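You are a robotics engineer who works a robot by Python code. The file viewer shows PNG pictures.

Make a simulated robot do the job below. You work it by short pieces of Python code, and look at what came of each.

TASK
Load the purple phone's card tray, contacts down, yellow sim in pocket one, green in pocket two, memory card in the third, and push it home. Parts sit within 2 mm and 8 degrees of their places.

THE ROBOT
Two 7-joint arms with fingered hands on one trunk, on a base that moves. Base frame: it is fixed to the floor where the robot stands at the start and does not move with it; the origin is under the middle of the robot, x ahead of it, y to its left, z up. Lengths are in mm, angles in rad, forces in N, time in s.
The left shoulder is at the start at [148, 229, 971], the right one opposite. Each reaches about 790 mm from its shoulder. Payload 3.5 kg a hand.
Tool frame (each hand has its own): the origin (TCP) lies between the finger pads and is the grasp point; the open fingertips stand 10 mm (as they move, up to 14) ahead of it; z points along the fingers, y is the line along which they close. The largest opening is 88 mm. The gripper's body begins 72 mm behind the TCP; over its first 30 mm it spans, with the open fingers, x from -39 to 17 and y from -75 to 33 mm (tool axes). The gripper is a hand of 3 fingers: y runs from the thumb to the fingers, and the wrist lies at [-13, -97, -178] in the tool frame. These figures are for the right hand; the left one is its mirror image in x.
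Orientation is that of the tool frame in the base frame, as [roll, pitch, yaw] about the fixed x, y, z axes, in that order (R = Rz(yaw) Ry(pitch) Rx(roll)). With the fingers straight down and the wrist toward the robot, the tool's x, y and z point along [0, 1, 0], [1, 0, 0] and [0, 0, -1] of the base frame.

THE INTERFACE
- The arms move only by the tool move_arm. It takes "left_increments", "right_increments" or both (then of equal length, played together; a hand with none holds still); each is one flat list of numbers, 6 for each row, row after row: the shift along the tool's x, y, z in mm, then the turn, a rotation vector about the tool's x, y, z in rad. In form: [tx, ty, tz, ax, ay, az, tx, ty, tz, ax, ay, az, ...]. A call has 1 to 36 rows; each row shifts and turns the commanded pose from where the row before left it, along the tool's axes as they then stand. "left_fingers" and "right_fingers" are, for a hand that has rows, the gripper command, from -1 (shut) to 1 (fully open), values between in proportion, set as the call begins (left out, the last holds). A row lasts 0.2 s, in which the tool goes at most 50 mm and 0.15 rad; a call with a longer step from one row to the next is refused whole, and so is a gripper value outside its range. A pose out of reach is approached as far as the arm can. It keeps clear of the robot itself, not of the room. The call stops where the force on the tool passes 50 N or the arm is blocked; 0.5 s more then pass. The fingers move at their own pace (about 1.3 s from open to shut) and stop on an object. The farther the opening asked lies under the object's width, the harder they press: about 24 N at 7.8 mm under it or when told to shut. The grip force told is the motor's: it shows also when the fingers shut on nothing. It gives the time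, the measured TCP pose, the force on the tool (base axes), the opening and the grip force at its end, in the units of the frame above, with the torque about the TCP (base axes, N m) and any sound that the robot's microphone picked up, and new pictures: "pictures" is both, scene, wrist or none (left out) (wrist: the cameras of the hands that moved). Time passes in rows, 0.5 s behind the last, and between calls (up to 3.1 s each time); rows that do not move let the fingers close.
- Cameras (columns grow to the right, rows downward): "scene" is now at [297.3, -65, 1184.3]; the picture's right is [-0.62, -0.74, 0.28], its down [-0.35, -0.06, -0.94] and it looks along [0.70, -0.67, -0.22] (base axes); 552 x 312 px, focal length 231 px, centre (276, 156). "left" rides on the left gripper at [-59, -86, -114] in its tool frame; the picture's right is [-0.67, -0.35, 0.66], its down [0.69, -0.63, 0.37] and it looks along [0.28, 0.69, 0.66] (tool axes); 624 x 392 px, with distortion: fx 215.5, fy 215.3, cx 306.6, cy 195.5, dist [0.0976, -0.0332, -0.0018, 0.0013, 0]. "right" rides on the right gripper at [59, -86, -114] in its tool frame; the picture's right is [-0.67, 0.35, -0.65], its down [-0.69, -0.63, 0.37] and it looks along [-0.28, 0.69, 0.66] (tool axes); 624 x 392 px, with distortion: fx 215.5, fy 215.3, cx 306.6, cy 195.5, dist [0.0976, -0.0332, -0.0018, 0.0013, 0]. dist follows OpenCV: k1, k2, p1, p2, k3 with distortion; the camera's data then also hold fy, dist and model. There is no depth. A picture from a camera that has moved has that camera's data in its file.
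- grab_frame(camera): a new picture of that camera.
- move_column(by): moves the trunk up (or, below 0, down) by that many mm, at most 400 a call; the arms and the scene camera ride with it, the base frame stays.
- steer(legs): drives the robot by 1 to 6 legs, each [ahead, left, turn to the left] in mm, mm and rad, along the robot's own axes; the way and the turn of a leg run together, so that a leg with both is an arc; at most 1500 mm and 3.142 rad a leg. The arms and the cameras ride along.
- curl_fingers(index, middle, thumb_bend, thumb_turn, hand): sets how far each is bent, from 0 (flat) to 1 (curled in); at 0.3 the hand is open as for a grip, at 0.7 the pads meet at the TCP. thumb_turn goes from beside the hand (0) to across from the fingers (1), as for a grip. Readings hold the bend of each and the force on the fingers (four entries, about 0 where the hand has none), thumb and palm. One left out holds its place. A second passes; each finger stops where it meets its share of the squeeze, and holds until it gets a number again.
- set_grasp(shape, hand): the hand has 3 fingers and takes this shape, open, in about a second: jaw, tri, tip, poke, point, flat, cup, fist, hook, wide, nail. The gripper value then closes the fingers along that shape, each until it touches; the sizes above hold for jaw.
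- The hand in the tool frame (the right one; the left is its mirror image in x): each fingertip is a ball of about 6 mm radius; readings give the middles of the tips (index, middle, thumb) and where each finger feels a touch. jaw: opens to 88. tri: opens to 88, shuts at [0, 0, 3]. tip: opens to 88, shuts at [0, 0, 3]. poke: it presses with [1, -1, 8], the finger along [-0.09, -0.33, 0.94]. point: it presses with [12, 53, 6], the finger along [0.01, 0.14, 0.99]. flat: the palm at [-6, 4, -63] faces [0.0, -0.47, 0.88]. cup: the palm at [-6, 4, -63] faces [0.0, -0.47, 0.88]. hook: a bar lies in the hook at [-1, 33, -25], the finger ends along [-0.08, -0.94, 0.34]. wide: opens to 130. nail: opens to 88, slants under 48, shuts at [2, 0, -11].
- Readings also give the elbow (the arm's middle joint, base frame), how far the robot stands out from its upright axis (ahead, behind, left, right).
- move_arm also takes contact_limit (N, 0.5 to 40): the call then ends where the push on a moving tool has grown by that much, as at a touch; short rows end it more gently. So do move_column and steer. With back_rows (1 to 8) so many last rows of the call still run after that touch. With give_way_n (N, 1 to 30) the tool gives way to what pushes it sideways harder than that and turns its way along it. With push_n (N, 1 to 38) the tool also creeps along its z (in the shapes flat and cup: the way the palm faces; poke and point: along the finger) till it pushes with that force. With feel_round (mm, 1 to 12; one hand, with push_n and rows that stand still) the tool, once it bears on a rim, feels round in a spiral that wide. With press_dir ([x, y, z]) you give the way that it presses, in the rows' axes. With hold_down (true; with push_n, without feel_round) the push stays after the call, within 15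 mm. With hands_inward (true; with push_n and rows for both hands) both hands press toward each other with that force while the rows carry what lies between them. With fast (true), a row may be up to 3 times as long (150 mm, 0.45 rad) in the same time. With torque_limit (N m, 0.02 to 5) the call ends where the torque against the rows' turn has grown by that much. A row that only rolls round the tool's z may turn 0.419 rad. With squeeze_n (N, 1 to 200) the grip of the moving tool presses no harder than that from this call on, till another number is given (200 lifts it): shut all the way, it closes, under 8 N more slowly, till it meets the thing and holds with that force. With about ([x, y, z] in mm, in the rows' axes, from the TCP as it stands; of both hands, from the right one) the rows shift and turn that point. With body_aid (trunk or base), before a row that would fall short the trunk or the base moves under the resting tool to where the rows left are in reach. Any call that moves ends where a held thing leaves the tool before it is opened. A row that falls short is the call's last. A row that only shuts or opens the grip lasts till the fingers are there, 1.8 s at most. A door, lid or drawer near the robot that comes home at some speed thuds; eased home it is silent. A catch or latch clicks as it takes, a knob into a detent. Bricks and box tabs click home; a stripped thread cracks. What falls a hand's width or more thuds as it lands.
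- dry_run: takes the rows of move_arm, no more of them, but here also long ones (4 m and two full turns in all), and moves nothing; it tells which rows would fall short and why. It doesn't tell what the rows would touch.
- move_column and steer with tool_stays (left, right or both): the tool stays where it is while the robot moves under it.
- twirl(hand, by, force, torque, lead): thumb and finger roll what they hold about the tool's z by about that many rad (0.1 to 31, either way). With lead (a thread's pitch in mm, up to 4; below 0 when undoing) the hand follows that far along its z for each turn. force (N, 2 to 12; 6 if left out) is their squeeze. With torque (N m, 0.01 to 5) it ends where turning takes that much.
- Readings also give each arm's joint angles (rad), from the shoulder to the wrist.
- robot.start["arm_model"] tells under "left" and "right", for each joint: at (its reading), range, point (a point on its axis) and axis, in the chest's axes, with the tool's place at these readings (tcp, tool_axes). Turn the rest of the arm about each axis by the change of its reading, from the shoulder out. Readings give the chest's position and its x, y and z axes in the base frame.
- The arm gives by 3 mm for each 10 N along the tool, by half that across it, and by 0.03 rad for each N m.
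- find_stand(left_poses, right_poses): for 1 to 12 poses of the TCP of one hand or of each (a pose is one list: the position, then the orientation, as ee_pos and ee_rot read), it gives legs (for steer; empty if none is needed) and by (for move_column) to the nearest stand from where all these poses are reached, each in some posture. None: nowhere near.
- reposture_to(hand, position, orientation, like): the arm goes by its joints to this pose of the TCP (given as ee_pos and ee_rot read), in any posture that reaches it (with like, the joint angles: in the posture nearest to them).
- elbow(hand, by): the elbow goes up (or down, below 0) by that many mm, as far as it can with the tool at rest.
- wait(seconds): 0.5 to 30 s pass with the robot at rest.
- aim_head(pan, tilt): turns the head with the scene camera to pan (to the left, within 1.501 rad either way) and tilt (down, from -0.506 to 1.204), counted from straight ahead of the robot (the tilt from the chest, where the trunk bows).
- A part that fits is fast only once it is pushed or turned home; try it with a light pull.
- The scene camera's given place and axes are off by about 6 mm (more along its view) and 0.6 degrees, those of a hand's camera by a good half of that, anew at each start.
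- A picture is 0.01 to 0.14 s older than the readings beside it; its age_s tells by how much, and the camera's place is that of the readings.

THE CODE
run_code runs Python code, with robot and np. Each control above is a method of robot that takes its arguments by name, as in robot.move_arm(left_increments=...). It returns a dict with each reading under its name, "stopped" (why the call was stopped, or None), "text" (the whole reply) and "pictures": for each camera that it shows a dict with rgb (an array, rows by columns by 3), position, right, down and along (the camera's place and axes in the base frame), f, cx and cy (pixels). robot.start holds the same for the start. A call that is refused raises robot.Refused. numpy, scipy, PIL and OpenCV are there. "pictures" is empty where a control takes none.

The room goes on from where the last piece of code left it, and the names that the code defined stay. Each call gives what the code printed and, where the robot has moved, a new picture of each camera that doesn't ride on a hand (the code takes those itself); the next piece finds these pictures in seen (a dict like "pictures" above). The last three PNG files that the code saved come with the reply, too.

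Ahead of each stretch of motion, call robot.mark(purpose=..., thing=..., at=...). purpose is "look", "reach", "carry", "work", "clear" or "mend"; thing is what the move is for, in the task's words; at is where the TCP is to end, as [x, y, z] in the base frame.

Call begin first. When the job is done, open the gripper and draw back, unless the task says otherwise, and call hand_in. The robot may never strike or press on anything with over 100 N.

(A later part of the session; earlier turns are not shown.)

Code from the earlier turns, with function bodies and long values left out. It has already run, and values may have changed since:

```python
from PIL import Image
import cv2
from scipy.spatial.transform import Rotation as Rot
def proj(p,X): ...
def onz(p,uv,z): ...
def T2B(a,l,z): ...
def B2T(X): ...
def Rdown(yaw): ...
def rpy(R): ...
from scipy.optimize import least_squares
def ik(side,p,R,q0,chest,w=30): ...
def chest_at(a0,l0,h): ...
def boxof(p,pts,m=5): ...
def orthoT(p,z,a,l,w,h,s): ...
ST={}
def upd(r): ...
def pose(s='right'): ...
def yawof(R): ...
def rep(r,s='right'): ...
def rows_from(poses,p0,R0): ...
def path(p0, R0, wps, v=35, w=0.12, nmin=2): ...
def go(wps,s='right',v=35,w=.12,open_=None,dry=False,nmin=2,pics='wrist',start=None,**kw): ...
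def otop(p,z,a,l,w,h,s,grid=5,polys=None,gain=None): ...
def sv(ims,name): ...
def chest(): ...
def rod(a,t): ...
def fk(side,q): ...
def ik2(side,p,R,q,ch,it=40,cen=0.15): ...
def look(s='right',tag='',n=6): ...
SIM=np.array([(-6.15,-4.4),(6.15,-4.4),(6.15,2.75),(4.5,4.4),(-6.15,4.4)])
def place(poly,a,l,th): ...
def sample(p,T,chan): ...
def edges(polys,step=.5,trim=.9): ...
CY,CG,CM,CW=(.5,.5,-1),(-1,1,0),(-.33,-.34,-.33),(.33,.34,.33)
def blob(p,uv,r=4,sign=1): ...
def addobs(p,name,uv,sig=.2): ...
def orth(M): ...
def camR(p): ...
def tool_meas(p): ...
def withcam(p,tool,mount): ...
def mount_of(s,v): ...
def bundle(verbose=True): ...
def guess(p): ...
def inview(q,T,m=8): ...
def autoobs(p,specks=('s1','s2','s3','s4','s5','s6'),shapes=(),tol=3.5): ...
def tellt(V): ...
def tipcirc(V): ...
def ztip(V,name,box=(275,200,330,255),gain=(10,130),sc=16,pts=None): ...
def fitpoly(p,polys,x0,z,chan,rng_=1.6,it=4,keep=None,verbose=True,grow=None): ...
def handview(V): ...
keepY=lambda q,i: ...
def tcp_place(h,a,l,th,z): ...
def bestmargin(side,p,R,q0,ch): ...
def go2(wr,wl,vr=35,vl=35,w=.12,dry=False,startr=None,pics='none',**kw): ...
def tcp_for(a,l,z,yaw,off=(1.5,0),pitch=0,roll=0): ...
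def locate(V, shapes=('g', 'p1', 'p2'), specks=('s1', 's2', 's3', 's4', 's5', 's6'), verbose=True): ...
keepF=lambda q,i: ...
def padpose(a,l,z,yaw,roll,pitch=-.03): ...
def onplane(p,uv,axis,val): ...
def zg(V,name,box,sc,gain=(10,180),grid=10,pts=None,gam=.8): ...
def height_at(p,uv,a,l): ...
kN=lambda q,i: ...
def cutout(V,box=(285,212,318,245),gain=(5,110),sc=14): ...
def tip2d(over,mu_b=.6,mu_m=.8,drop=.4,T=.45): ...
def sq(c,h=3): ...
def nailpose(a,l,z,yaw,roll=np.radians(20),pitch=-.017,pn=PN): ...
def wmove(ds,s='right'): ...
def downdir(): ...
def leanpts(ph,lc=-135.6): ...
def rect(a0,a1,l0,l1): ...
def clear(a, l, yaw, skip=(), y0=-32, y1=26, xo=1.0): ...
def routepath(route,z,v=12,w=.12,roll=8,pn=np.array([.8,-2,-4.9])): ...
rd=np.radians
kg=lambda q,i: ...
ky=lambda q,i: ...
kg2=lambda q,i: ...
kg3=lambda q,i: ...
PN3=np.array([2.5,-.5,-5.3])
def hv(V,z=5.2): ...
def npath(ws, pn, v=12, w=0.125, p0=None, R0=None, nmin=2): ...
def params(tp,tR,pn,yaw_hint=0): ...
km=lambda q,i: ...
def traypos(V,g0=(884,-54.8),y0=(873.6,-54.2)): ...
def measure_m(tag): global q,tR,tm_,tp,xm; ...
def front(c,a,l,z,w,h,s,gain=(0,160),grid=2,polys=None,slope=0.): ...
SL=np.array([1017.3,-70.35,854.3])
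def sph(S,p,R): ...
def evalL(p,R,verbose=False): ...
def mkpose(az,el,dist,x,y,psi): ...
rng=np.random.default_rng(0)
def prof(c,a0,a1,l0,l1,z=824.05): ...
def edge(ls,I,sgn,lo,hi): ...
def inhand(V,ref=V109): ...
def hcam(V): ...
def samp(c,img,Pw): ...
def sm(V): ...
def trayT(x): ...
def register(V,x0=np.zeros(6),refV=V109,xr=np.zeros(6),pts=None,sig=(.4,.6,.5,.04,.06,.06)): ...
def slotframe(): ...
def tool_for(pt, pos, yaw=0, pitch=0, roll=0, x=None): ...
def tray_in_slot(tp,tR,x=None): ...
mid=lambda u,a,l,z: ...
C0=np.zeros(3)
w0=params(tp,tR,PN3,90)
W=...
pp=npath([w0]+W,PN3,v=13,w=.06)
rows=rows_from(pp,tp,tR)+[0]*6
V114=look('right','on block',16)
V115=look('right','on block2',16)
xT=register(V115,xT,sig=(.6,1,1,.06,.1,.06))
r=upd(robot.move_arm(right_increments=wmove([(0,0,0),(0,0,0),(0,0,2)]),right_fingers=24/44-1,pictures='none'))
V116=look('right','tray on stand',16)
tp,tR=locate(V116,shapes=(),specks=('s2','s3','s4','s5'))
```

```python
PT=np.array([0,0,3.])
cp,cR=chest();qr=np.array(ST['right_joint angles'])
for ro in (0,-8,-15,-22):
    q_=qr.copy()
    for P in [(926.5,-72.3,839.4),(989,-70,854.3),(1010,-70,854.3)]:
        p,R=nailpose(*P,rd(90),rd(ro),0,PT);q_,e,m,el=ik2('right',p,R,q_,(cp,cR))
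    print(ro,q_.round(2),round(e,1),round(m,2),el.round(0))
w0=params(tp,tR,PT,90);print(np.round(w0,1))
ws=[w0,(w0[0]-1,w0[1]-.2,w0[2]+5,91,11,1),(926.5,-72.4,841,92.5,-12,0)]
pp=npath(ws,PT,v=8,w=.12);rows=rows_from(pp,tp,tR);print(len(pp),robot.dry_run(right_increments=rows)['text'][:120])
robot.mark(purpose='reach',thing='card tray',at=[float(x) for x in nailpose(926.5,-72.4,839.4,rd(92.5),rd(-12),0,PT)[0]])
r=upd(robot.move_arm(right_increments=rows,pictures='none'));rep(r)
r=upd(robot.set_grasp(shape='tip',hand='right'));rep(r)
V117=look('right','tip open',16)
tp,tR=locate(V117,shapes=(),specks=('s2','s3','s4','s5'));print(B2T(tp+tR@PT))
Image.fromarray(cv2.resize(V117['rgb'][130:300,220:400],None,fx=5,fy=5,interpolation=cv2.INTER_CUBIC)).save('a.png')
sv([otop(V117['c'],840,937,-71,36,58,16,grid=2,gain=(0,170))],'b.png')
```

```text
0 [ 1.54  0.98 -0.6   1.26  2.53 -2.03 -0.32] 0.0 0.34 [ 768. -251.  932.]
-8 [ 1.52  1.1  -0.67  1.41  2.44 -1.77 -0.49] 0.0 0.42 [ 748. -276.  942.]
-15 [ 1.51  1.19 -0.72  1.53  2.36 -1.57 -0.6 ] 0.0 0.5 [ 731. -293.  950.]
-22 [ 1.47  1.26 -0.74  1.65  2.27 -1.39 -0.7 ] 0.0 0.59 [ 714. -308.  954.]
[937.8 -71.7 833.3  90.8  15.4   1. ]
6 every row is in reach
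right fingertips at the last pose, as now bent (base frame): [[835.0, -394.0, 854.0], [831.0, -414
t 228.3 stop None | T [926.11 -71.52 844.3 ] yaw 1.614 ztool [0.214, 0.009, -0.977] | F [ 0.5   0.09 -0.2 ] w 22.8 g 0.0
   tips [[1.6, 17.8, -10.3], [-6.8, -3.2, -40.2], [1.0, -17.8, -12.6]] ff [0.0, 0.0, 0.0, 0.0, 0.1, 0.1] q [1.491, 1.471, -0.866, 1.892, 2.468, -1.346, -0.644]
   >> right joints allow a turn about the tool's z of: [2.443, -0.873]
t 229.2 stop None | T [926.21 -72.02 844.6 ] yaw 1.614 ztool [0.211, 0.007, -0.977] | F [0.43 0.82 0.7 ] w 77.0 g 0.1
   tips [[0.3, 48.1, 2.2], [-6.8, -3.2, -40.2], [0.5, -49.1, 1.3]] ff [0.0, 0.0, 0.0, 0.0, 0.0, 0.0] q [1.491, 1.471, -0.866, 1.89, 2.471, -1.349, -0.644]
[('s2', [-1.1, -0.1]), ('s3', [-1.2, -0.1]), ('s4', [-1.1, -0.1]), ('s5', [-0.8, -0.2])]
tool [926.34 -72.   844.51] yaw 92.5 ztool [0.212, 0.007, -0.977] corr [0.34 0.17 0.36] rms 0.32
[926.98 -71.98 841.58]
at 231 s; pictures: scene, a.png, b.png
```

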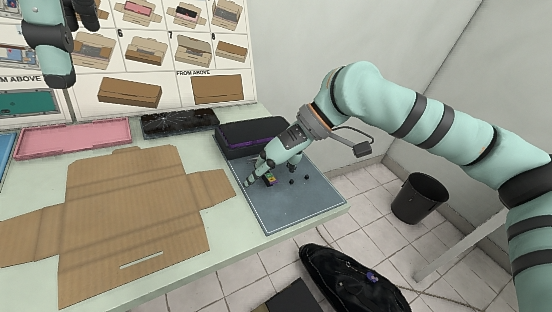

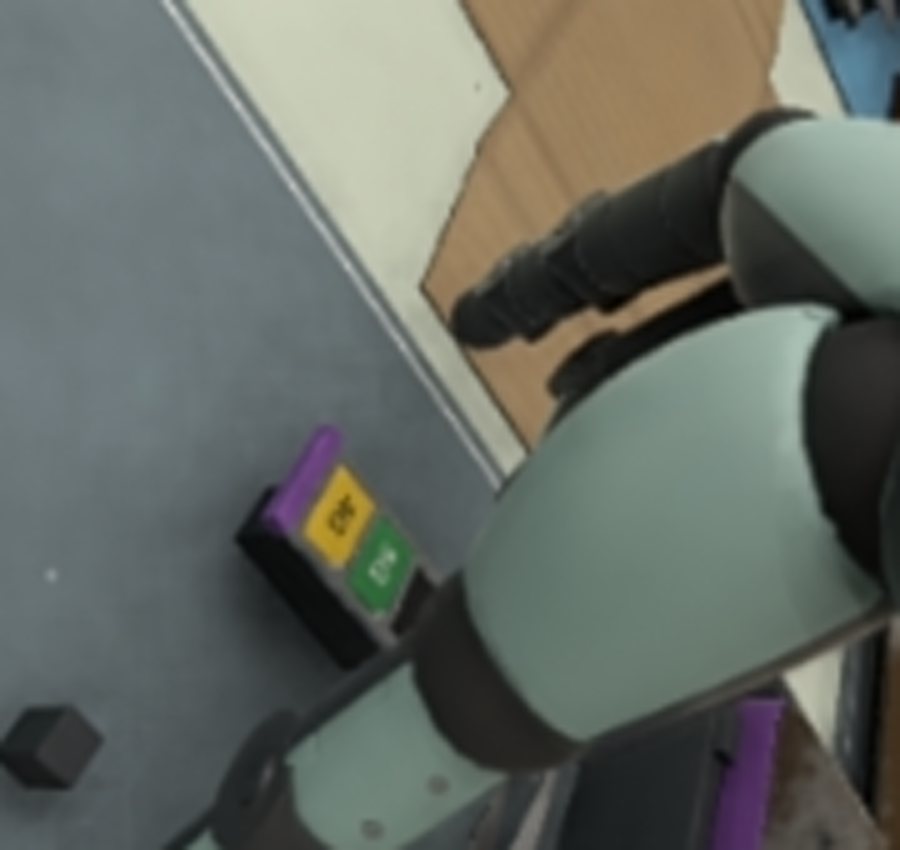

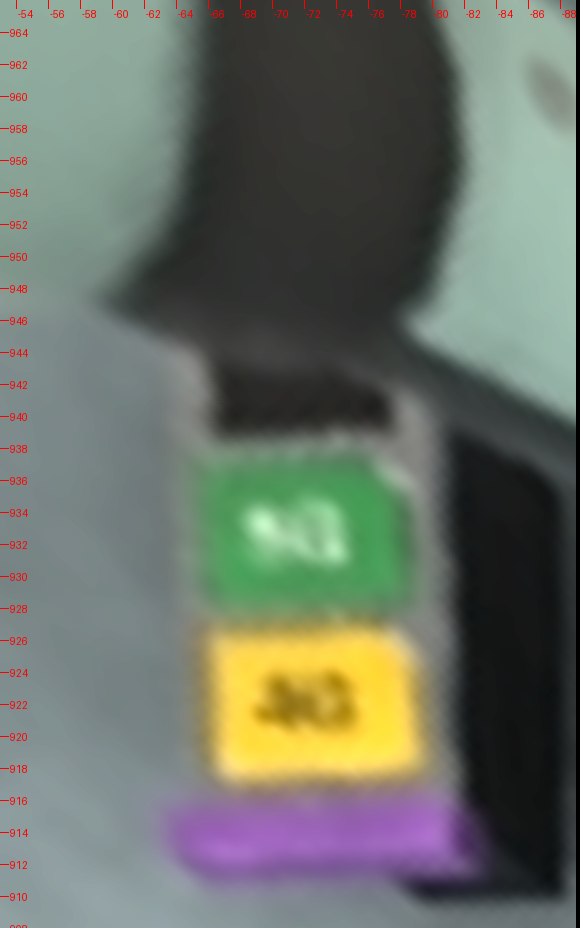

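```python
r=upd(robot.move_arm(right_increments=wmove([(0,-.2,-.5),(0,0,-.4),(0,0,0),(0,0,0),(0,0,0),(0,0,0)]),right_fingers=24/44-1,squeeze_n=10,pictures='none'));rep(r)
V118=look('right','tip near',16)
tp,tR=locate(V118,shapes=(),specks=('s2','s3','s4','s5'));print(B2T(tp+tR@PT),[B2T(tp+tR@np.array(t)) for t in ST['right_fingertips']])
pts=[]
for V in (V116,V117,V118):
    a1=fitpoly(V['c'],[SIM],(921.7,-72.6,.05),840.3,CY);pts.append(proj(V['c'],T2B(a1[0],a1[1],840.3))[0])
s=least_squares(lambda X:np.concatenate([proj(V['c'],T2B(*X))[0]-u for V,u in zip((V116,V117,V118),pts)]),[921.5,-72.5,840.]);print(s.x,s.fun.round(2))
Image.fromarray(cv2.resize(V118['rgb'][130:300,220:400],None,fx=5,fy=5,interpolation=cv2.INTER_CUBIC)).save('a.png')
sv([otop(V118['c'],840.3,937,-71,44,58,16,grid=2,gain=(0,170))],'b.png')
```

```text
t 235.7 stop None | T [926.37 -71.63 842.8 ] yaw 1.614 ztool [0.211, 0.007, -0.977] | F [ 0.3 -0.2  0.7] w 25.1 g 0.1
   tips [[-0.1, 18.0, 2.8], [-6.8, -3.3, -39.4], [-0.3, -18.8, 1.9]] ff [0.1, 0.0, 0.0, 0.0, 0.0, 0.0] q [1.487, 1.47, -0.866, 1.892, 2.468, -1.346, -0.646]
   >> right joints allow a turn about the tool's z of: [2.443, -0.873]
[('s2', [-0.2, 0.4]), ('s3', [-0.1, 0.3]), ('s4', [-0.1, 0.5]), ('s5', [0.1, 0.6])]
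tool [926.17 -71.55 842.89] yaw 92.5 ztool [0.211, 0.007, -0.977] corr [-0.21  0.06  0.3 ] rms 0.25
[926.8  -71.53 839.95] [array([926.07, -53.54, 840.13]), array([924.62, -74.84, 882.84]), array([927.69, -90.3 , 841.13])]
fit a 921.30 l -72.87 th 3.19 deg grow -0.02  rms 0.09 n 68/68
fit a 921.71 l -72.91 th 2.56 deg grow 0.12  rms 0.09 n 68/68
fit a 921.65 l -72.98 th 2.79 deg grow 0.13  rms 0.10 n 68/68
[921.29 -73.37 840.88] [-0.05  0.14 -0.   -0.05  0.09 -0.07]
at 236 s; pictures: scene, a.png, b.png
```

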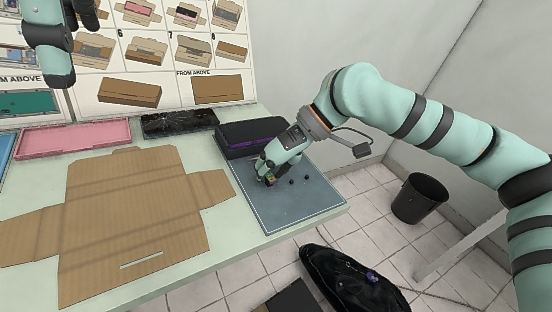

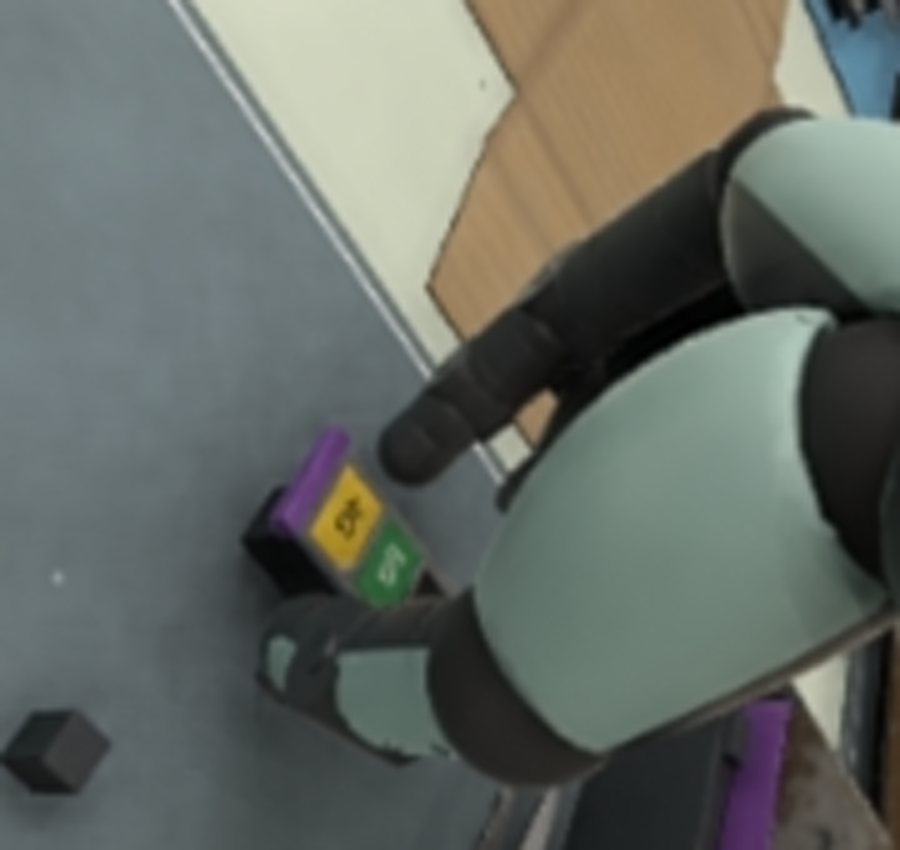

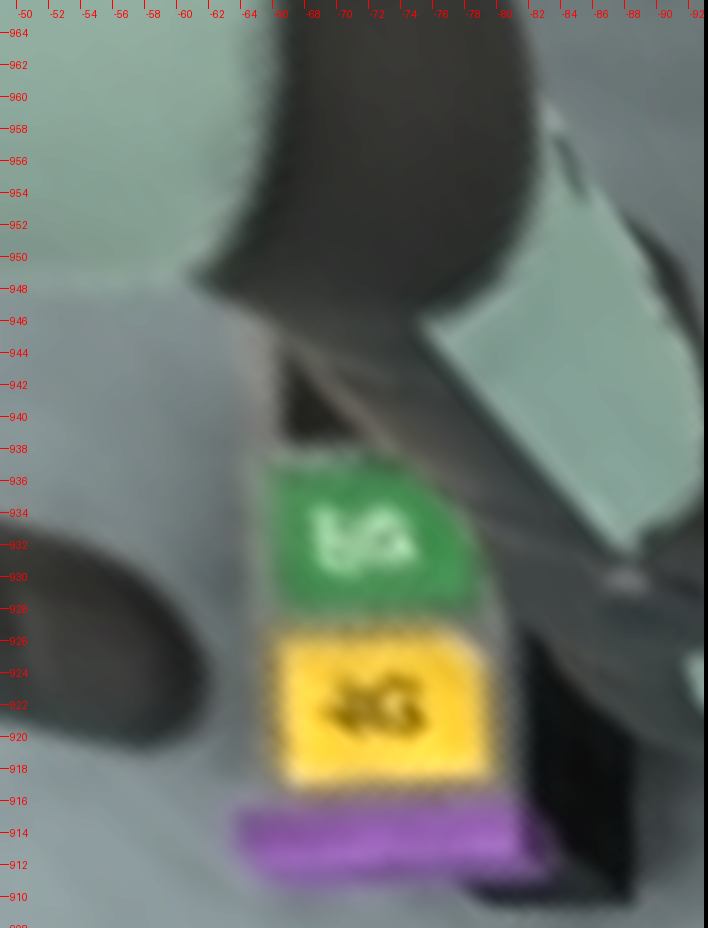

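```python
HS=np.array([(0,13,3,6.3),(0,19,-5,6.8),(1,26,-14,7.5),(2,33,-24,8.5),(4,40,-38,10),(3,42,-58,14),(-9,24,-25,8),(-9,12,-28,7),(-8,0,-35,7),(-9,33,-40,10),(-9,38,-58,14),(0,-13,2,6.3),(0,-20,-6,7),(0,-27,-14,9),(0,-32,-28,10),(0,-35,-42,13),(-3,-32,-62,20),(-8,10,-75,28),(-10,-20,-90,35),(-11,-50,-120,42),(-13,-80,-155,45),(-13,-97,-178,52),(59,-86,-120,25)],float)
HL=np.array([(-5,49,2,9),(9,50,3,9),(0,46,-18,17),(0,44,-38,18),(0,40,-58,20),(0,-50,1,9),(0,-48,-18,11),(0,-42,-38,14),(3,-35,-62,22),(8,10,-75,30),(10,-20,-90,36),(11,-50,-120,42),(13,-80,-155,46),(13,-97,-178,55),(-61,-90,-120,25)],float)
RH=[sph(HS,*nailpose(a,-70.5,z,rd(90.6),rd(-12),0,PT)) for a,z in ((988,854.3),(1010,854.3),(960,854),(927,843))]
ch2=chest();ql=np.array(ST['left_joint angles']);pl,Rl=pose('left');print(B2T(pl),ql)
def evalL2(p,R):
    e=evalL(p,R)
    if e is None: return None
    C=e['C'];Y,r2=RH[0];oc=1e9
    for tgt in (SL+[0,6.5,0],SL+[0,-6.5,0]):
        u=C-tgt;u/=np.linalg.norm(u);w=Y-tgt;t=np.clip(w@u,0,None);oc=min(oc,(np.linalg.norm(w-t[:,None]*u,axis=1)-r2).min())
    e['oc']=oc;return e
res=[]
for k in range(14000):
    prm=(rd(rng.uniform(-4,8)),rd(rng.uniform(12,26)),rng.uniform(120,200),rng.uniform(.3,1.25),rng.uniform(-.74,.7),rd(rng.uniform(40,150)))
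    p,R=mkpose(*prm);e=evalL2(p,R)
    if e and e['cl']>28 and e['ct']>20 and e['oc']>.5 and e['mg']>14: res.append((e['rz']*np.sqrt(e['rl']),prm,e,p,R))
res.sort(key=lambda x:-x[0]);print(len(res));good=[]
for sc,prm,e,p,R in res[:260]:
    q_=ql.copy();sl=Rot.from_matrix(R@Rl.T).as_rotvec()
    for u in np.linspace(.17,1,6):
        q_,er,m,el=ik2('left',pl+(p-pl)*u,Rot.from_rotvec(sl*u).as_matrix()@Rl,q_,ch2,it=12)
        if er>30: break
    if er<2 and m>.05:
        good.append((sc,q_,p,R,e))
        print(round(sc,2),'rz %.1f rl %.1f el %.0f az %.0f d %.0f cl %.0f ct %.0f oc %.0f'%tuple(e[k] for k in('rz','rl','elev','az','dist','cl','ct','oc')),e['uv'],B2T(p).round(0),'rot %.0f'%np.degrees(np.linalg.norm(sl)),round(m,2),q_.round(2),el.round(0))
        if len(good)>=14: break
print(len(good),res[0][0])
```

```text
[ 882.16  141.98 1091.4 ] [ 2.79  0.89 -1.46  1.7  -2.01  1.98 -2.38]
85
3.85 rz 2.3 rl 2.9 el 15 az 5 d 181 cl 29 ct 53 oc 3 [569.  57.] [951.  53. 928.] rot 60 0.14 [ 2.82 -0.04 -2.13  1.49 -2.62  2.21 -1.89] [ 716.  187. 1138.]
3.77 rz 2.3 rl 2.6 el 17 az 1 d 187 cl 30 ct 59 oc 5 [587. 101.] [947.  33. 951.] rot 65 0.1 [ 2.87 -0.1  -2.15  1.43 -2.65  2.22 -1.98] [ 699.  174. 1136.]
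3.75 rz 2.3 rl 2.7 el 15 az 3 d 189 cl 35 ct 56 oc 3 [577.  60.] [943.  42. 948.] rot 65 0.1 [ 2.87 -0.09 -2.14  1.45 -2.64  2.24 -2.05] [ 701.  177. 1139.]
3.62 rz 2.3 rl 2.5 el 16 az 0 d 189 cl 30 ct 59 oc 4 [565.  69.] [944.  32. 954.] rot 65 0.11 [ 2.86 -0.11 -2.13  1.37 -2.63  2.23 -2.16] [ 699.  172. 1134.]
3.56 rz 2.3 rl 2.4 el 12 az 5 d 199 cl 38 ct 47 oc 2 [564.  46.] [933.  36. 959.] rot 71 0.05 [ 2.91 -0.13 -2.15  1.47 -2.67  2.24 -2.17] [ 686.  168. 1140.]
3.53 rz 2.3 rl 2.3 el 17 az 5 d 192 cl 31 ct 60 oc 4 [543.  46.] [951.  29. 965.] rot 68 0.1 [ 2.87 -0.07 -2.12  1.42 -2.65  2.13 -2.29] [ 702.  180. 1143.]
3.5 rz 2.2 rl 2.5 el 15 az -2 d 197 cl 30 ct 56 oc 3 [587. 108.] [931.  27. 954.] rot 68 0.07 [ 2.9  -0.16 -2.15  1.4  -2.65  2.29 -2.02] [ 685.  162. 1131.]
3.49 rz 2.1 rl 2.9 el 15 az -3 d 190 cl 29 ct 48 oc 3 [582.  87.] [925.  43. 922.] rot 62 0.13 [ 2.83 -0.15 -2.12  1.36 -2.57  2.37 -1.87] [ 700.  165. 1122.]
3.48 rz 2.3 rl 2.4 el 11 az 4 d 195 cl 28 ct 44 oc 2 [582. 142.] [941.  31. 946.] rot 69 0.05 [ 2.92 -0.14 -2.2   1.56 -2.71  2.2  -1.72] [ 686.  167. 1138.]
3.46 rz 2.2 rl 2.5 el 13 az 2 d 198 cl 36 ct 51 oc 3 [572.  77.] [932.  35. 950.] rot 67 0.07 [ 2.9  -0.13 -2.15  1.45 -2.66  2.27 -2.05] [ 689.  168. 1136.]
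3.45 rz 2.1 rl 2.7 el 19 az 2 d 197 cl 34 ct 72 oc 5 [587.  65.] [934.  47. 946.] rot 60 0.11 [ 2.86 -0.05 -2.08  1.44 -2.6   2.29 -2.03] [ 706.  184. 1143.]
3.44 rz 2.3 rl 2.2 el 21 az 6 d 189 cl 30 ct 73 oc 4 [548.  85.] [970.  19. 971.] rot 66 0.11 [ 2.85  0.   -2.1   1.46 -2.67  1.98 -2.21] [ 715.  197. 1152.]
3.43 rz 2.1 rl 2.6 el 20 az 1 d 193 cl 29 ct 72 oc 6 [566.  62.] [944.  38. 953.] rot 61 0.12 [ 2.85 -0.06 -2.09  1.39 -2.61  2.23 -2.16] [ 709.  183. 1141.]
3.42 rz 2.2 rl 2.5 el 16 az 7 d 187 cl 32 ct 59 oc 3 [539.  58.] [957.  42. 945.] rot 61 0.13 [ 2.84 -0.01 -2.11  1.49 -2.64  2.11 -2.07] [ 717.  194. 1147.]
14 3.853852465292981
at 236 s; pictures: none, as the robot has not moved
```

```python
r=upd(robot.move_arm(right_increments=wmove([(0,-.9,-1.2),(0,0,0),(0,0,0)]),pictures='none'));rep(r)
V119=look('right','tip ready',10)
tp,tR=locate(V119,shapes=(),specks=('s2','s3','s4','s5'));q=B2T(tp+tR@PT);print(q)
if abs(q[1]+72.5)<1.3 and 837.8<q[2]<839.9:
    r=upd(robot.move_arm(right_increments=[0]*6*7,right_fingers=-1,squeeze_n=7.5,pictures='none'));rep(r)
V120=look('right','tip shut',16)
tp,tR=locate(V120,shapes=(),specks=('s2','s3','s4','s5'));print(B2T(tp+tR@PT))
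Image.fromarray(cv2.resize(V120['rgb'][160:280,240:360],None,fx=7,fy=7,interpolation=cv2.INTER_CUBIC)).save('a.png')
sv([otop(V['c'],840.5,930,-72,34,44,16,grid=2,gain=(0,170)) for V in (V119,V120)],'b.png')
```

```text
t 236.4 stop None | T [927.25 -72.47 841.9 ] yaw 1.614 ztool [0.211, 0.007, -0.977] | F [0.26 0.43 0.3 ] w 25.1 g 0.1
   tips [[-0.1, 18.0, 2.8], [-6.8, -3.3, -39.4], [-0.3, -18.8, 1.9]] ff [0.1, 0.1, 0.0, 0.0, 0.0, 0.1] q [1.485, 1.468, -0.866, 1.887, 2.468, -1.346, -0.649]
   >> right joints allow a turn about the tool's z of: [2.443, -0.873]
[('s2', [0.2, -0.4]), ('s3', [0.6, -0.7]), ('s4', [0.5, -0.4]), ('s5', [0.4, -0.0])]
tool [927.22 -72.45 842.13] yaw 92.5 ztool [0.212, 0.006, -0.977] corr [-0.07 -0.33  0.1 ] rms 0.22
[927.86 -72.43 839.19]
t 238.6 stop None | T [927.42 -72.08 841.7 ] yaw 1.614 ztool [0.211, 0.007, -0.977] | F [0.37 2.84 0.  ] w 12.0 g 7.0
   tips [[1.2, 9.7, 2.6], [-7.5, -1.8, -48.2], [0.6, -9.1, -0.2]] ff [6.1, 0.0, 0.0, 0.1, 4.4, 0.0] q [1.485, 1.468, -0.866, 1.887, 2.466, -1.346, -0.649]
   >> right_touch: [[1.3, 7.1, 3.3], -, [0.0, -4.0, 2.7]]
   >> right joints allow a turn about the tool's z of: [2.443, -0.873]
[('s2', [0.2, -0.3]), ('s3', [0.6, -0.7]), ('s4', [0.5, -0.3]), ('s5', [0.5, 0.1])]
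tool [927.36 -72.07 841.99] yaw 92.5 ztool [0.212, 0.006, -0.977] corr [-0.11 -0.31  0.12] rms 0.24
[928.   -72.05 839.05]
at 239 s; pictures: scene, a.png, b.png
```

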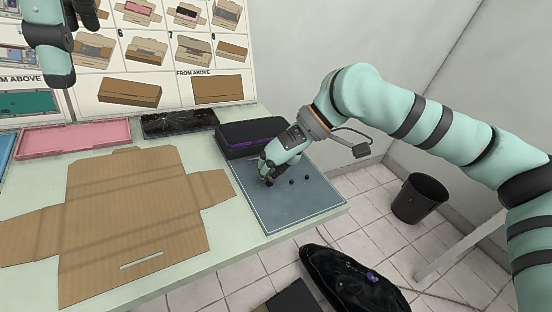

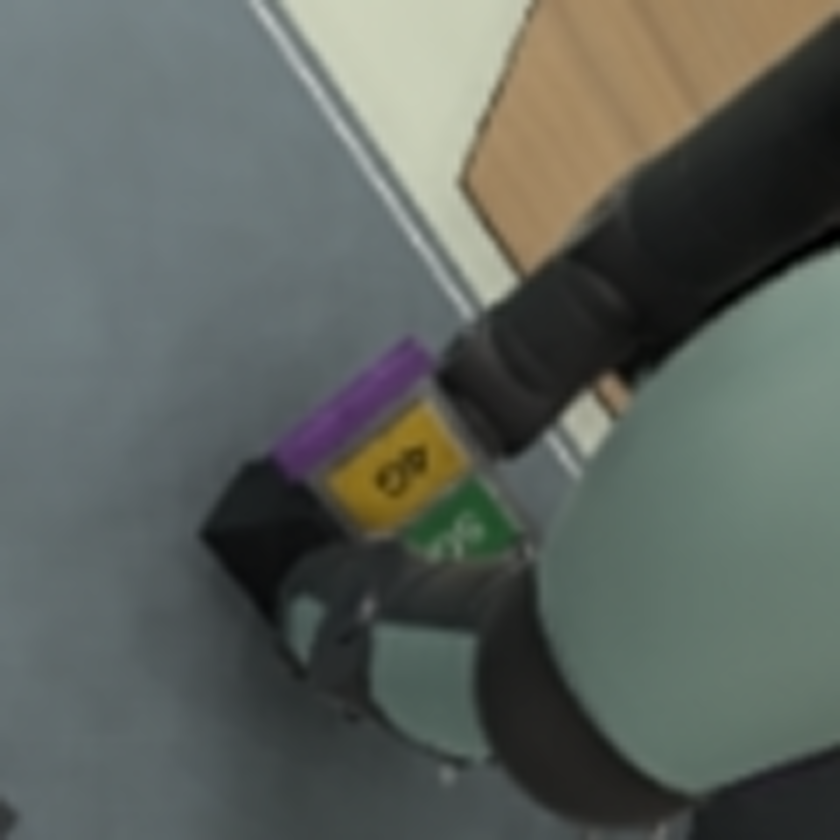

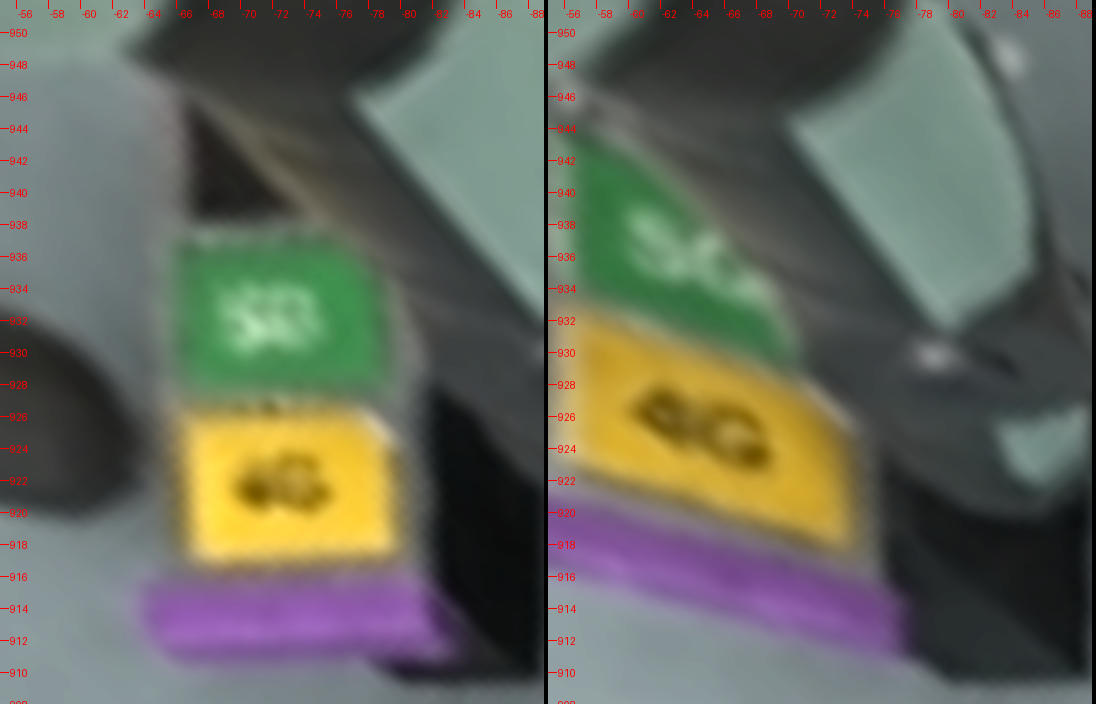

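```python
robot.mark(purpose='mend',thing='card tray',at=[float(x) for x in tp])
r=upd(robot.move_arm(right_increments=[0]*12,right_fingers=15.5/44-1,pictures='none'));rep(r)
V121=look('right','open1',10)
tp,tR=locate(V121,shapes=(),specks=('s2','s3','s4','s5'));print(B2T(tp+tR@PT))
Image.fromarray(cv2.resize(V121['rgb'][160:280,240:360],None,fx=7,fy=7,interpolation=cv2.INTER_CUBIC)).save('a.png')
sv([otop(V['c'],840.5,930,-70,36,44,16,grid=2,gain=(0,170)) for V in (V120,V121)],'b.png')
```

```text
t 239.3 stop None | T [927.29 -72.56 841.9 ] yaw 1.614 ztool [0.211, 0.007, -0.977] | F [-0.07 -0.35 -0.7 ] w 13.6 g 0.1
   tips [[0.0, 11.9, 3.1], [-6.8, -3.1, -47.6], [0.0, -9.6, 1.7]] ff [0.5, 0.0, 0.0, 0.0, 0.0, 0.0] q [1.485, 1.468, -0.866, 1.887, 2.468, -1.346, -0.649]
   >> right_touch: [[0.9, 6.9, 3.1], -, -]
   >> right joints allow a turn about the tool's z of: [2.443, -0.873]
[('s2', [0.2, -0.3]), ('s3', [0.6, -0.6]), ('s4', [0.5, -0.3]), ('s5', [0.4, 0.0])]
tool [927.22 -72.4  842.09] yaw 92.5 ztool [0.212, 0.006, -0.977] corr [-0.08 -0.27  0.06] rms 0.21
[927.86 -72.38 839.15]
at 240 s; pictures: scene, a.png, b.png
```

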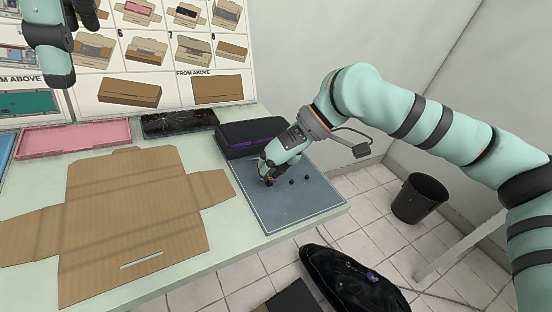

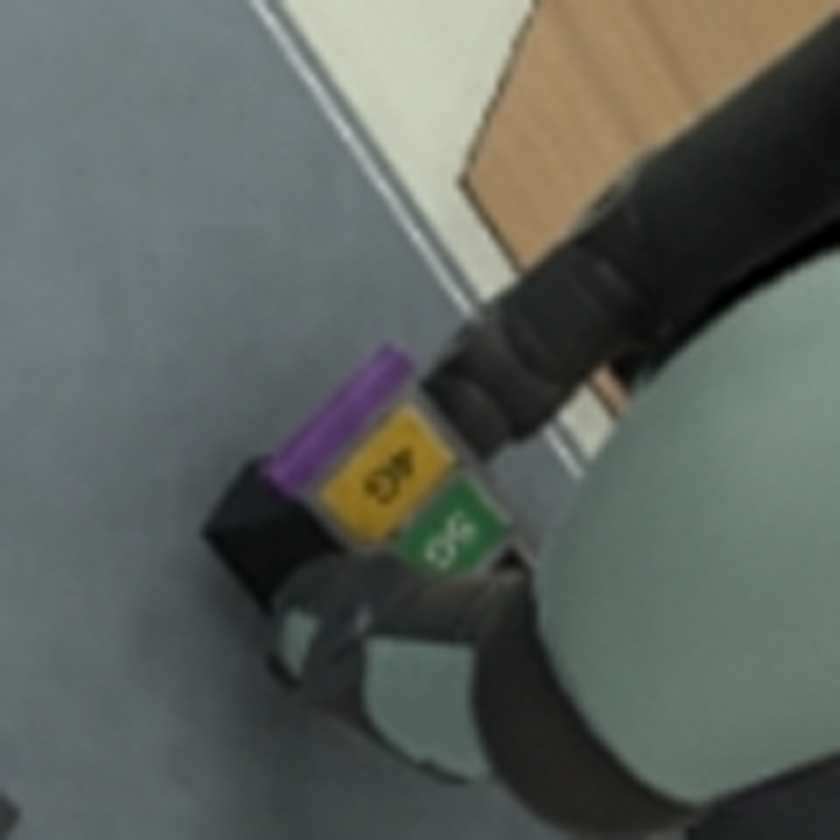

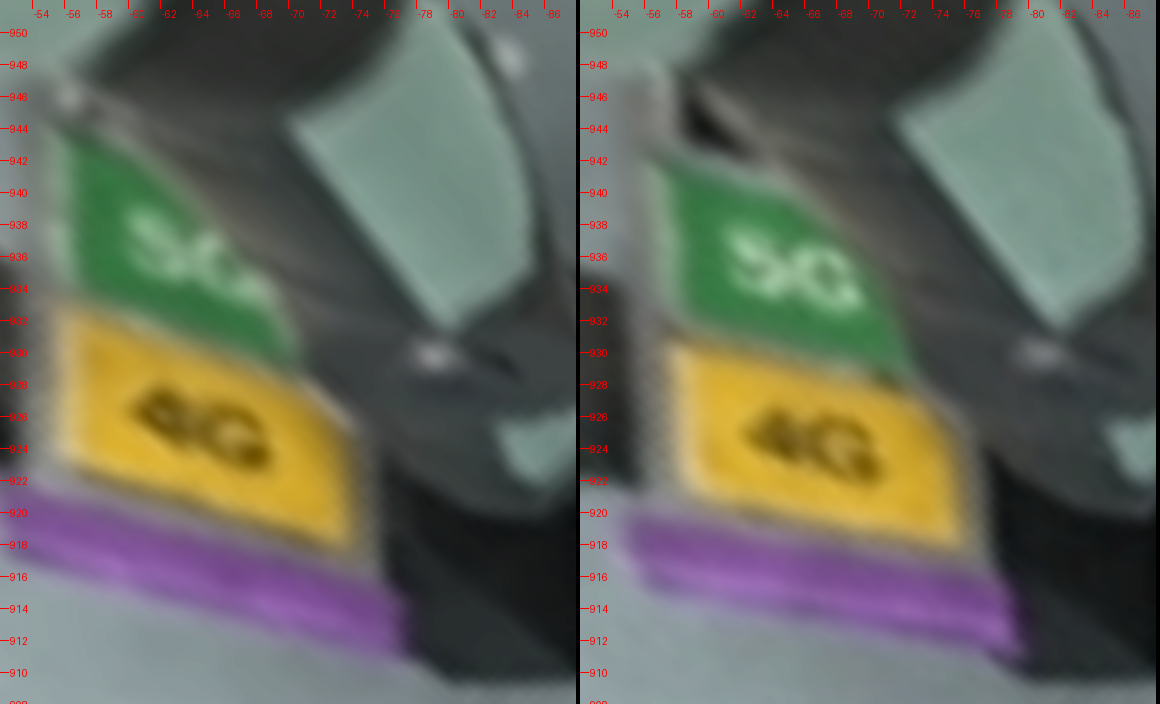

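```python
r=upd(robot.move_arm(right_increments=wmove([(0,-.8,-.5),(0,0,0)]),right_fingers=19/44-1,pictures='none'));rep(r)
V122=look('right','open2',10)
tp,tR=locate(V122,shapes=(),specks=('s2','s3','s4','s5'));print(B2T(tp+tR@PT))
sv([otop(V['c'],840.5,930,-70,36,44,16,grid=2,gain=(0,170)) for V in (V121,V122)],'b.png')
```

```text
t 244.6 stop None | T [926.66 -73.14 842.4 ] yaw 1.614 ztool [0.211, 0.007, -0.977] | F [0.15 0.17 0.  ] w 16.8 g 0.1
   tips [[-0.4, 12.7, 2.8], [-6.8, -3.1, -47.6], [-0.5, -12.0, 2.5]] ff [0.1, 0.1, 0.0, 0.1, 0.0, 0.0] q [1.484, 1.471, -0.864, 1.89, 2.468, -1.344, -0.651]
   >> right joints allow a turn about the tool's z of: [2.443, -0.873]
[('s2', [-0.3, -0.1]), ('s3', [-0.5, 0.2]), ('s4', [-0.4, -0.1]), ('s5', [-0.3, -0.2])]
tool [926.53 -72.84 841.71] yaw 92.5 ztool [0.211, 0.006, -0.977] corr [ 0.19  0.16 -0.07] rms 0.18
[927.16 -72.82 838.78]
at 246 s; pictures: scene, b.png
```

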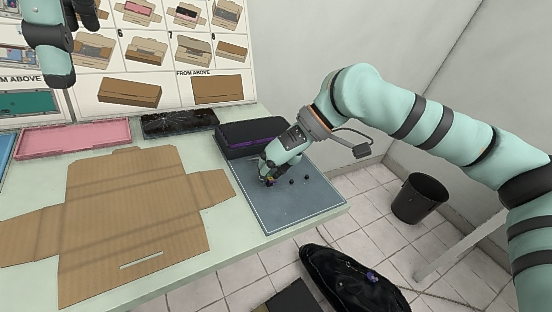

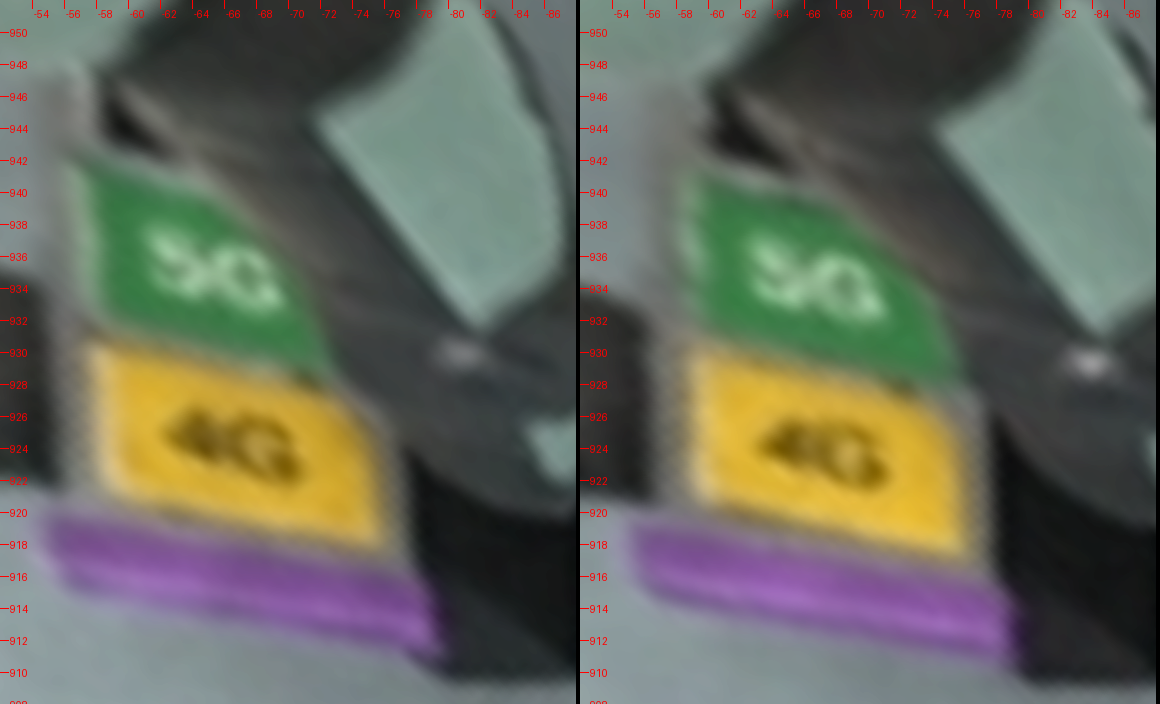

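```python
r=upd(robot.move_arm(right_increments=wmove([(0,0,-.6)]),right_fingers=22.5/44-1,pictures='none'));rep(r)
V123=look('right','open3',8)
tp,tR=locate(V123,shapes=(),specks=('s2','s3','s4','s5'));print(B2T(tp+tR@PT))
sv([otop(V['c'],840.5,930,-70,36,44,16,grid=2,gain=(0,170)) for V in (V122,V123)],'b.png')
```

```text
t 247.1 stop None | T [926.34 -74.77 841.7 ] yaw 1.614 ztool [0.211, 0.007, -0.977] | F [-0.84  0.74  0.  ] w 22.1 g 0.0
   tips [[0.4, 17.3, 3.4], [-6.9, -4.2, -42.9], [0.1, -17.0, 2.5]] ff [0.0, 0.0, 0.0, 0.0, 0.0, 0.0] q [1.478, 1.475, -0.864, 1.89, 2.47, -1.344, -0.656]
   >> right joints allow a turn about the tool's z of: [2.443, -0.873]
[('s2', [0.8, 0.0]), ('s3', [1.2, 0.4]), ('s4', [1.0, -0.0]), ('s5', [0.9, -0.3])]
tool [926.16 -74.26 841.16] yaw 92.5 ztool [0.212, 0.007, -0.977] corr [-0.18 -0.06 -0.68] rms 0.40
[926.8  -74.24 838.22]
at 247 s; pictures: scene, b.png
```

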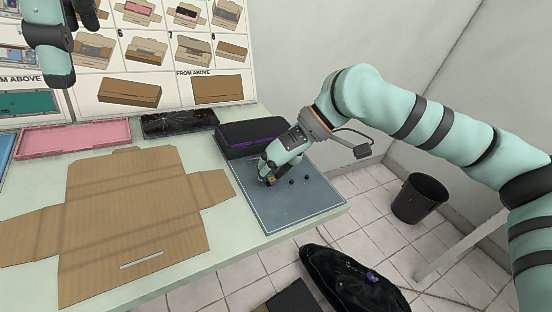

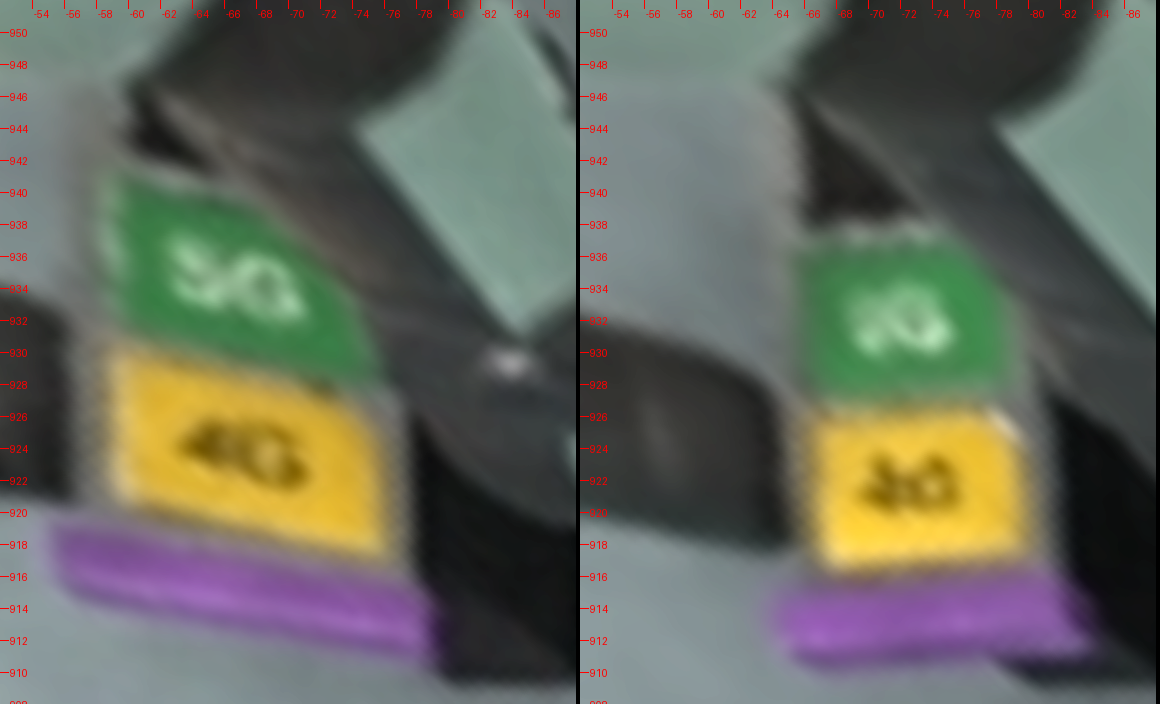

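```python
r=upd(robot.set_grasp(shape='nail',hand='right'));rep(r)
w0=params(tp,tR,PN3,90);print(np.round(w0,1))
robot.mark(purpose='reach',thing='card tray',at=[float(x) for x in nailpose(926.5,-71.6,838,rd(92.5),rd(8),0,PN3)[0]])
pp=npath([w0,(926,-72.3,846.5,92.5,-2,0),(926.5,-71.8,844,92.5,8,0)],PN3,v=3,w=.07);print(len(pp))
r=upd(robot.move_arm(right_increments=rows_from(pp,tp,tR)+[0]*6,right_fingers=22/44-1,squeeze_n=20,pictures='none'));rep(r)
V124=look('right','nail over stand',16)
tp,tR=locate(V124,shapes=(),specks=('s2','s3','s4','s5'));print(B2T(tp+tR@PN3))
pts=[]
for V in (V123,V124):
    a1=fitpoly(V['c'],[SIM],(921.4,-73.1,.07),840.3,CY,keep=(lambda q,i:True) if V is V123 else (lambda q,i:q[0]<1 or q[1]<-3));pts.append(proj(V['c'],T2B(a1[0],a1[1],840.3))[0])
s=least_squares(lambda X:np.concatenate([proj(V['c'],T2B(*X))[0]-u for V,u in zip((V123,V124),pts)]),[921.5,-72.5,840.]);print(s.x,s.fun.round(2))
sv([otop(V124['c'],840.3,935,-71,40,54,18,grid=2,gain=(0,170))],'b.png')
```

```text
t 248.0 stop None | T [926.31 -74.68 841.7 ] yaw 1.614 ztool [0.211, 0.007, -0.977] | F [-0.93  0.17  0.8 ] w 82.7 g 0.0
   tips [[0.0, 47.4, 2.3], [-8.3, -3.3, -39.7], [-0.3, -49.0, 1.7]] ff [0.0, 0.0, 0.0, 0.1, 0.0, 0.1] q [1.478, 1.473, -0.864, 1.89, 2.47, -1.344, -0.656]
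[922.6 -74.9 845.8  92.5 -12.3   0.1]
7
t 250.0 stop None | T [927.75 -71.3  838.3 ] yaw 1.618 ztool [-0.139, -0.005, -0.99] | F [-0.37 -0.15  0.1 ] w 22.2 g 0.0
   tips [[1.8, 15.9, -10.8], [-7.3, -2.8, -38.9], [0.7, -17.6, -11.7]] ff [0.0, 0.1, 0.1, 0.0, 0.0, 0.1] q [1.634, 1.3, -1.014, 1.6, 2.759, -1.717, -0.442]
   >> right joints allow a turn about the tool's z of: [3.316, -0.175]
[('s2', [-0.7, -0.1]), ('s3', [-1.4, 0.4]), ('s4', [-1.2, -0.2]), ('s5', [-0.7, -0.5])]
tool [928.82 -70.86 838.2 ] yaw 92.7 ztool [-0.139, -0.005, -0.99] corr [ 0.41  0.41 -0.35] rms 0.40
[927.11 -71.45 843.8 ]
fit a 921.52 l -73.04 th 4.26 deg grow 0.13  rms 0.09 n 68/68
fit a 921.32 l -73.08 th 3.97 deg grow 0.02  rms 0.05 n 51/51
[921.23 -73.39 840.72] [ 0.01 -0.02 -0.01  0.02]
at 250 s; pictures: scene, b.png
```

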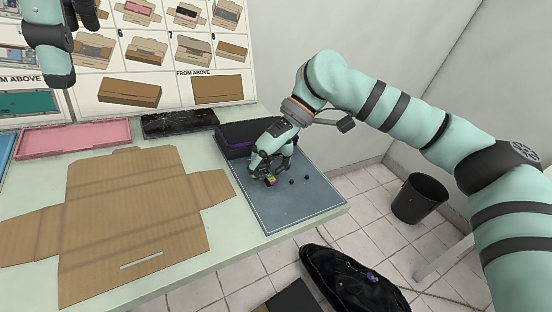

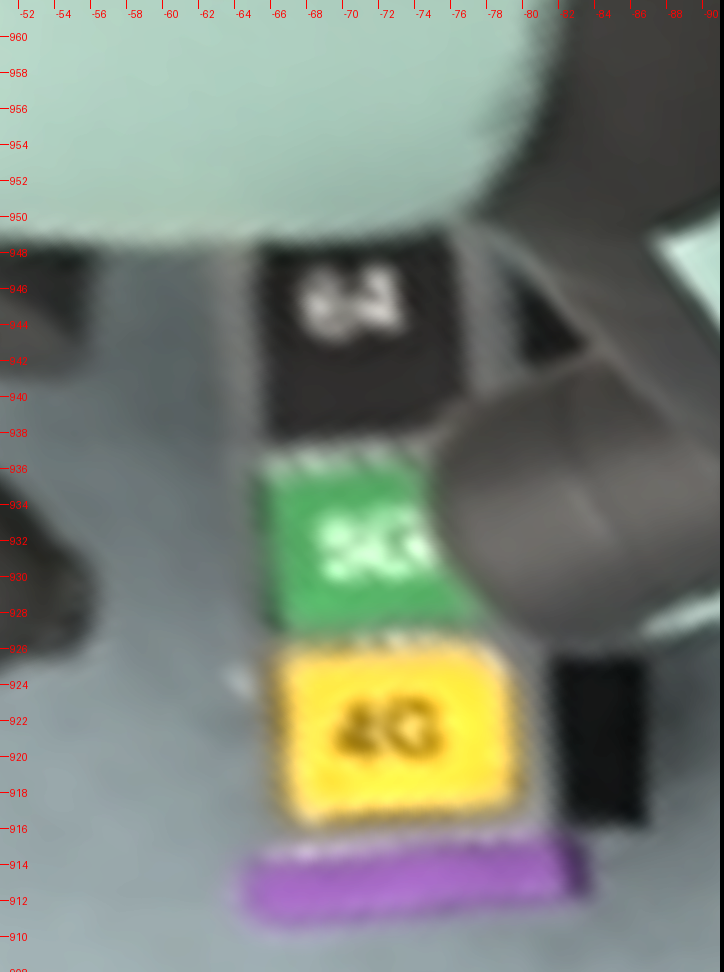

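```python
r=upd(robot.move_arm(right_increments=wmove([(0,0,-2),(0,-.1,-2.2),(0,0,-1.3),(0,0,0),(0,0,0)]),pictures='none'));rep(r)
V125=look('right','nail beside',16)
tp,tR=locate(V125,shapes=(),specks=('s2','s3','s4','s5'));print(B2T(tp+tR@PN3),[B2T(tp+tR@np.array(t)) for t in ST['right_fingertips']])
a1=fitpoly(V125['c'],[SIM],(921.3,-73.1,.07),840.4,CY,keep=lambda q,i:q[0]<1 or q[1]<-3)
sv([otop(V125['c'],840.3,935,-71,40,54,18,grid=2,gain=(0,170))],'b.png')
```

```text
t 251.1 stop None | T [927.93 -70.68 833.8 ] yaw 1.618 ztool [-0.139, -0.005, -0.99] | F [ 0.  0. -1.] w 21.9 g 0.0
   tips [[0.8, 16.6, -10.3], [-7.3, -2.8, -38.9], [0.7, -17.6, -11.7]] ff [0.1, 0.0, 0.1, 0.1, 0.0, 0.1] q [1.621, 1.299, -1.012, 1.606, 2.747, -1.707, -0.45]
   >> right joints allow a turn about the tool's z of: [3.316, -0.175]
[('s2', [0.5, -1.0]), ('s3', [0.6, -1.2]), ('s4', [0.6, -1.2]), ('s5', [0.6, -1.1])]
tool [928.29 -70.68 833.05] yaw 92.7 ztool [-0.138, -0.006, -0.99] corr [ 0.16 -0.39 -0.59] rms 0.40
[926.57 -71.27 838.64] [array([928.13, -54.08, 843.37]), array([941.01, -72.91, 870.56]), array([930.05, -88.23, 844.72])]
fit a 921.28 l -73.13 th 4.56 deg grow -0.00  rms 0.06 n 51/51
at 251 s; pictures: scene, b.png
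```

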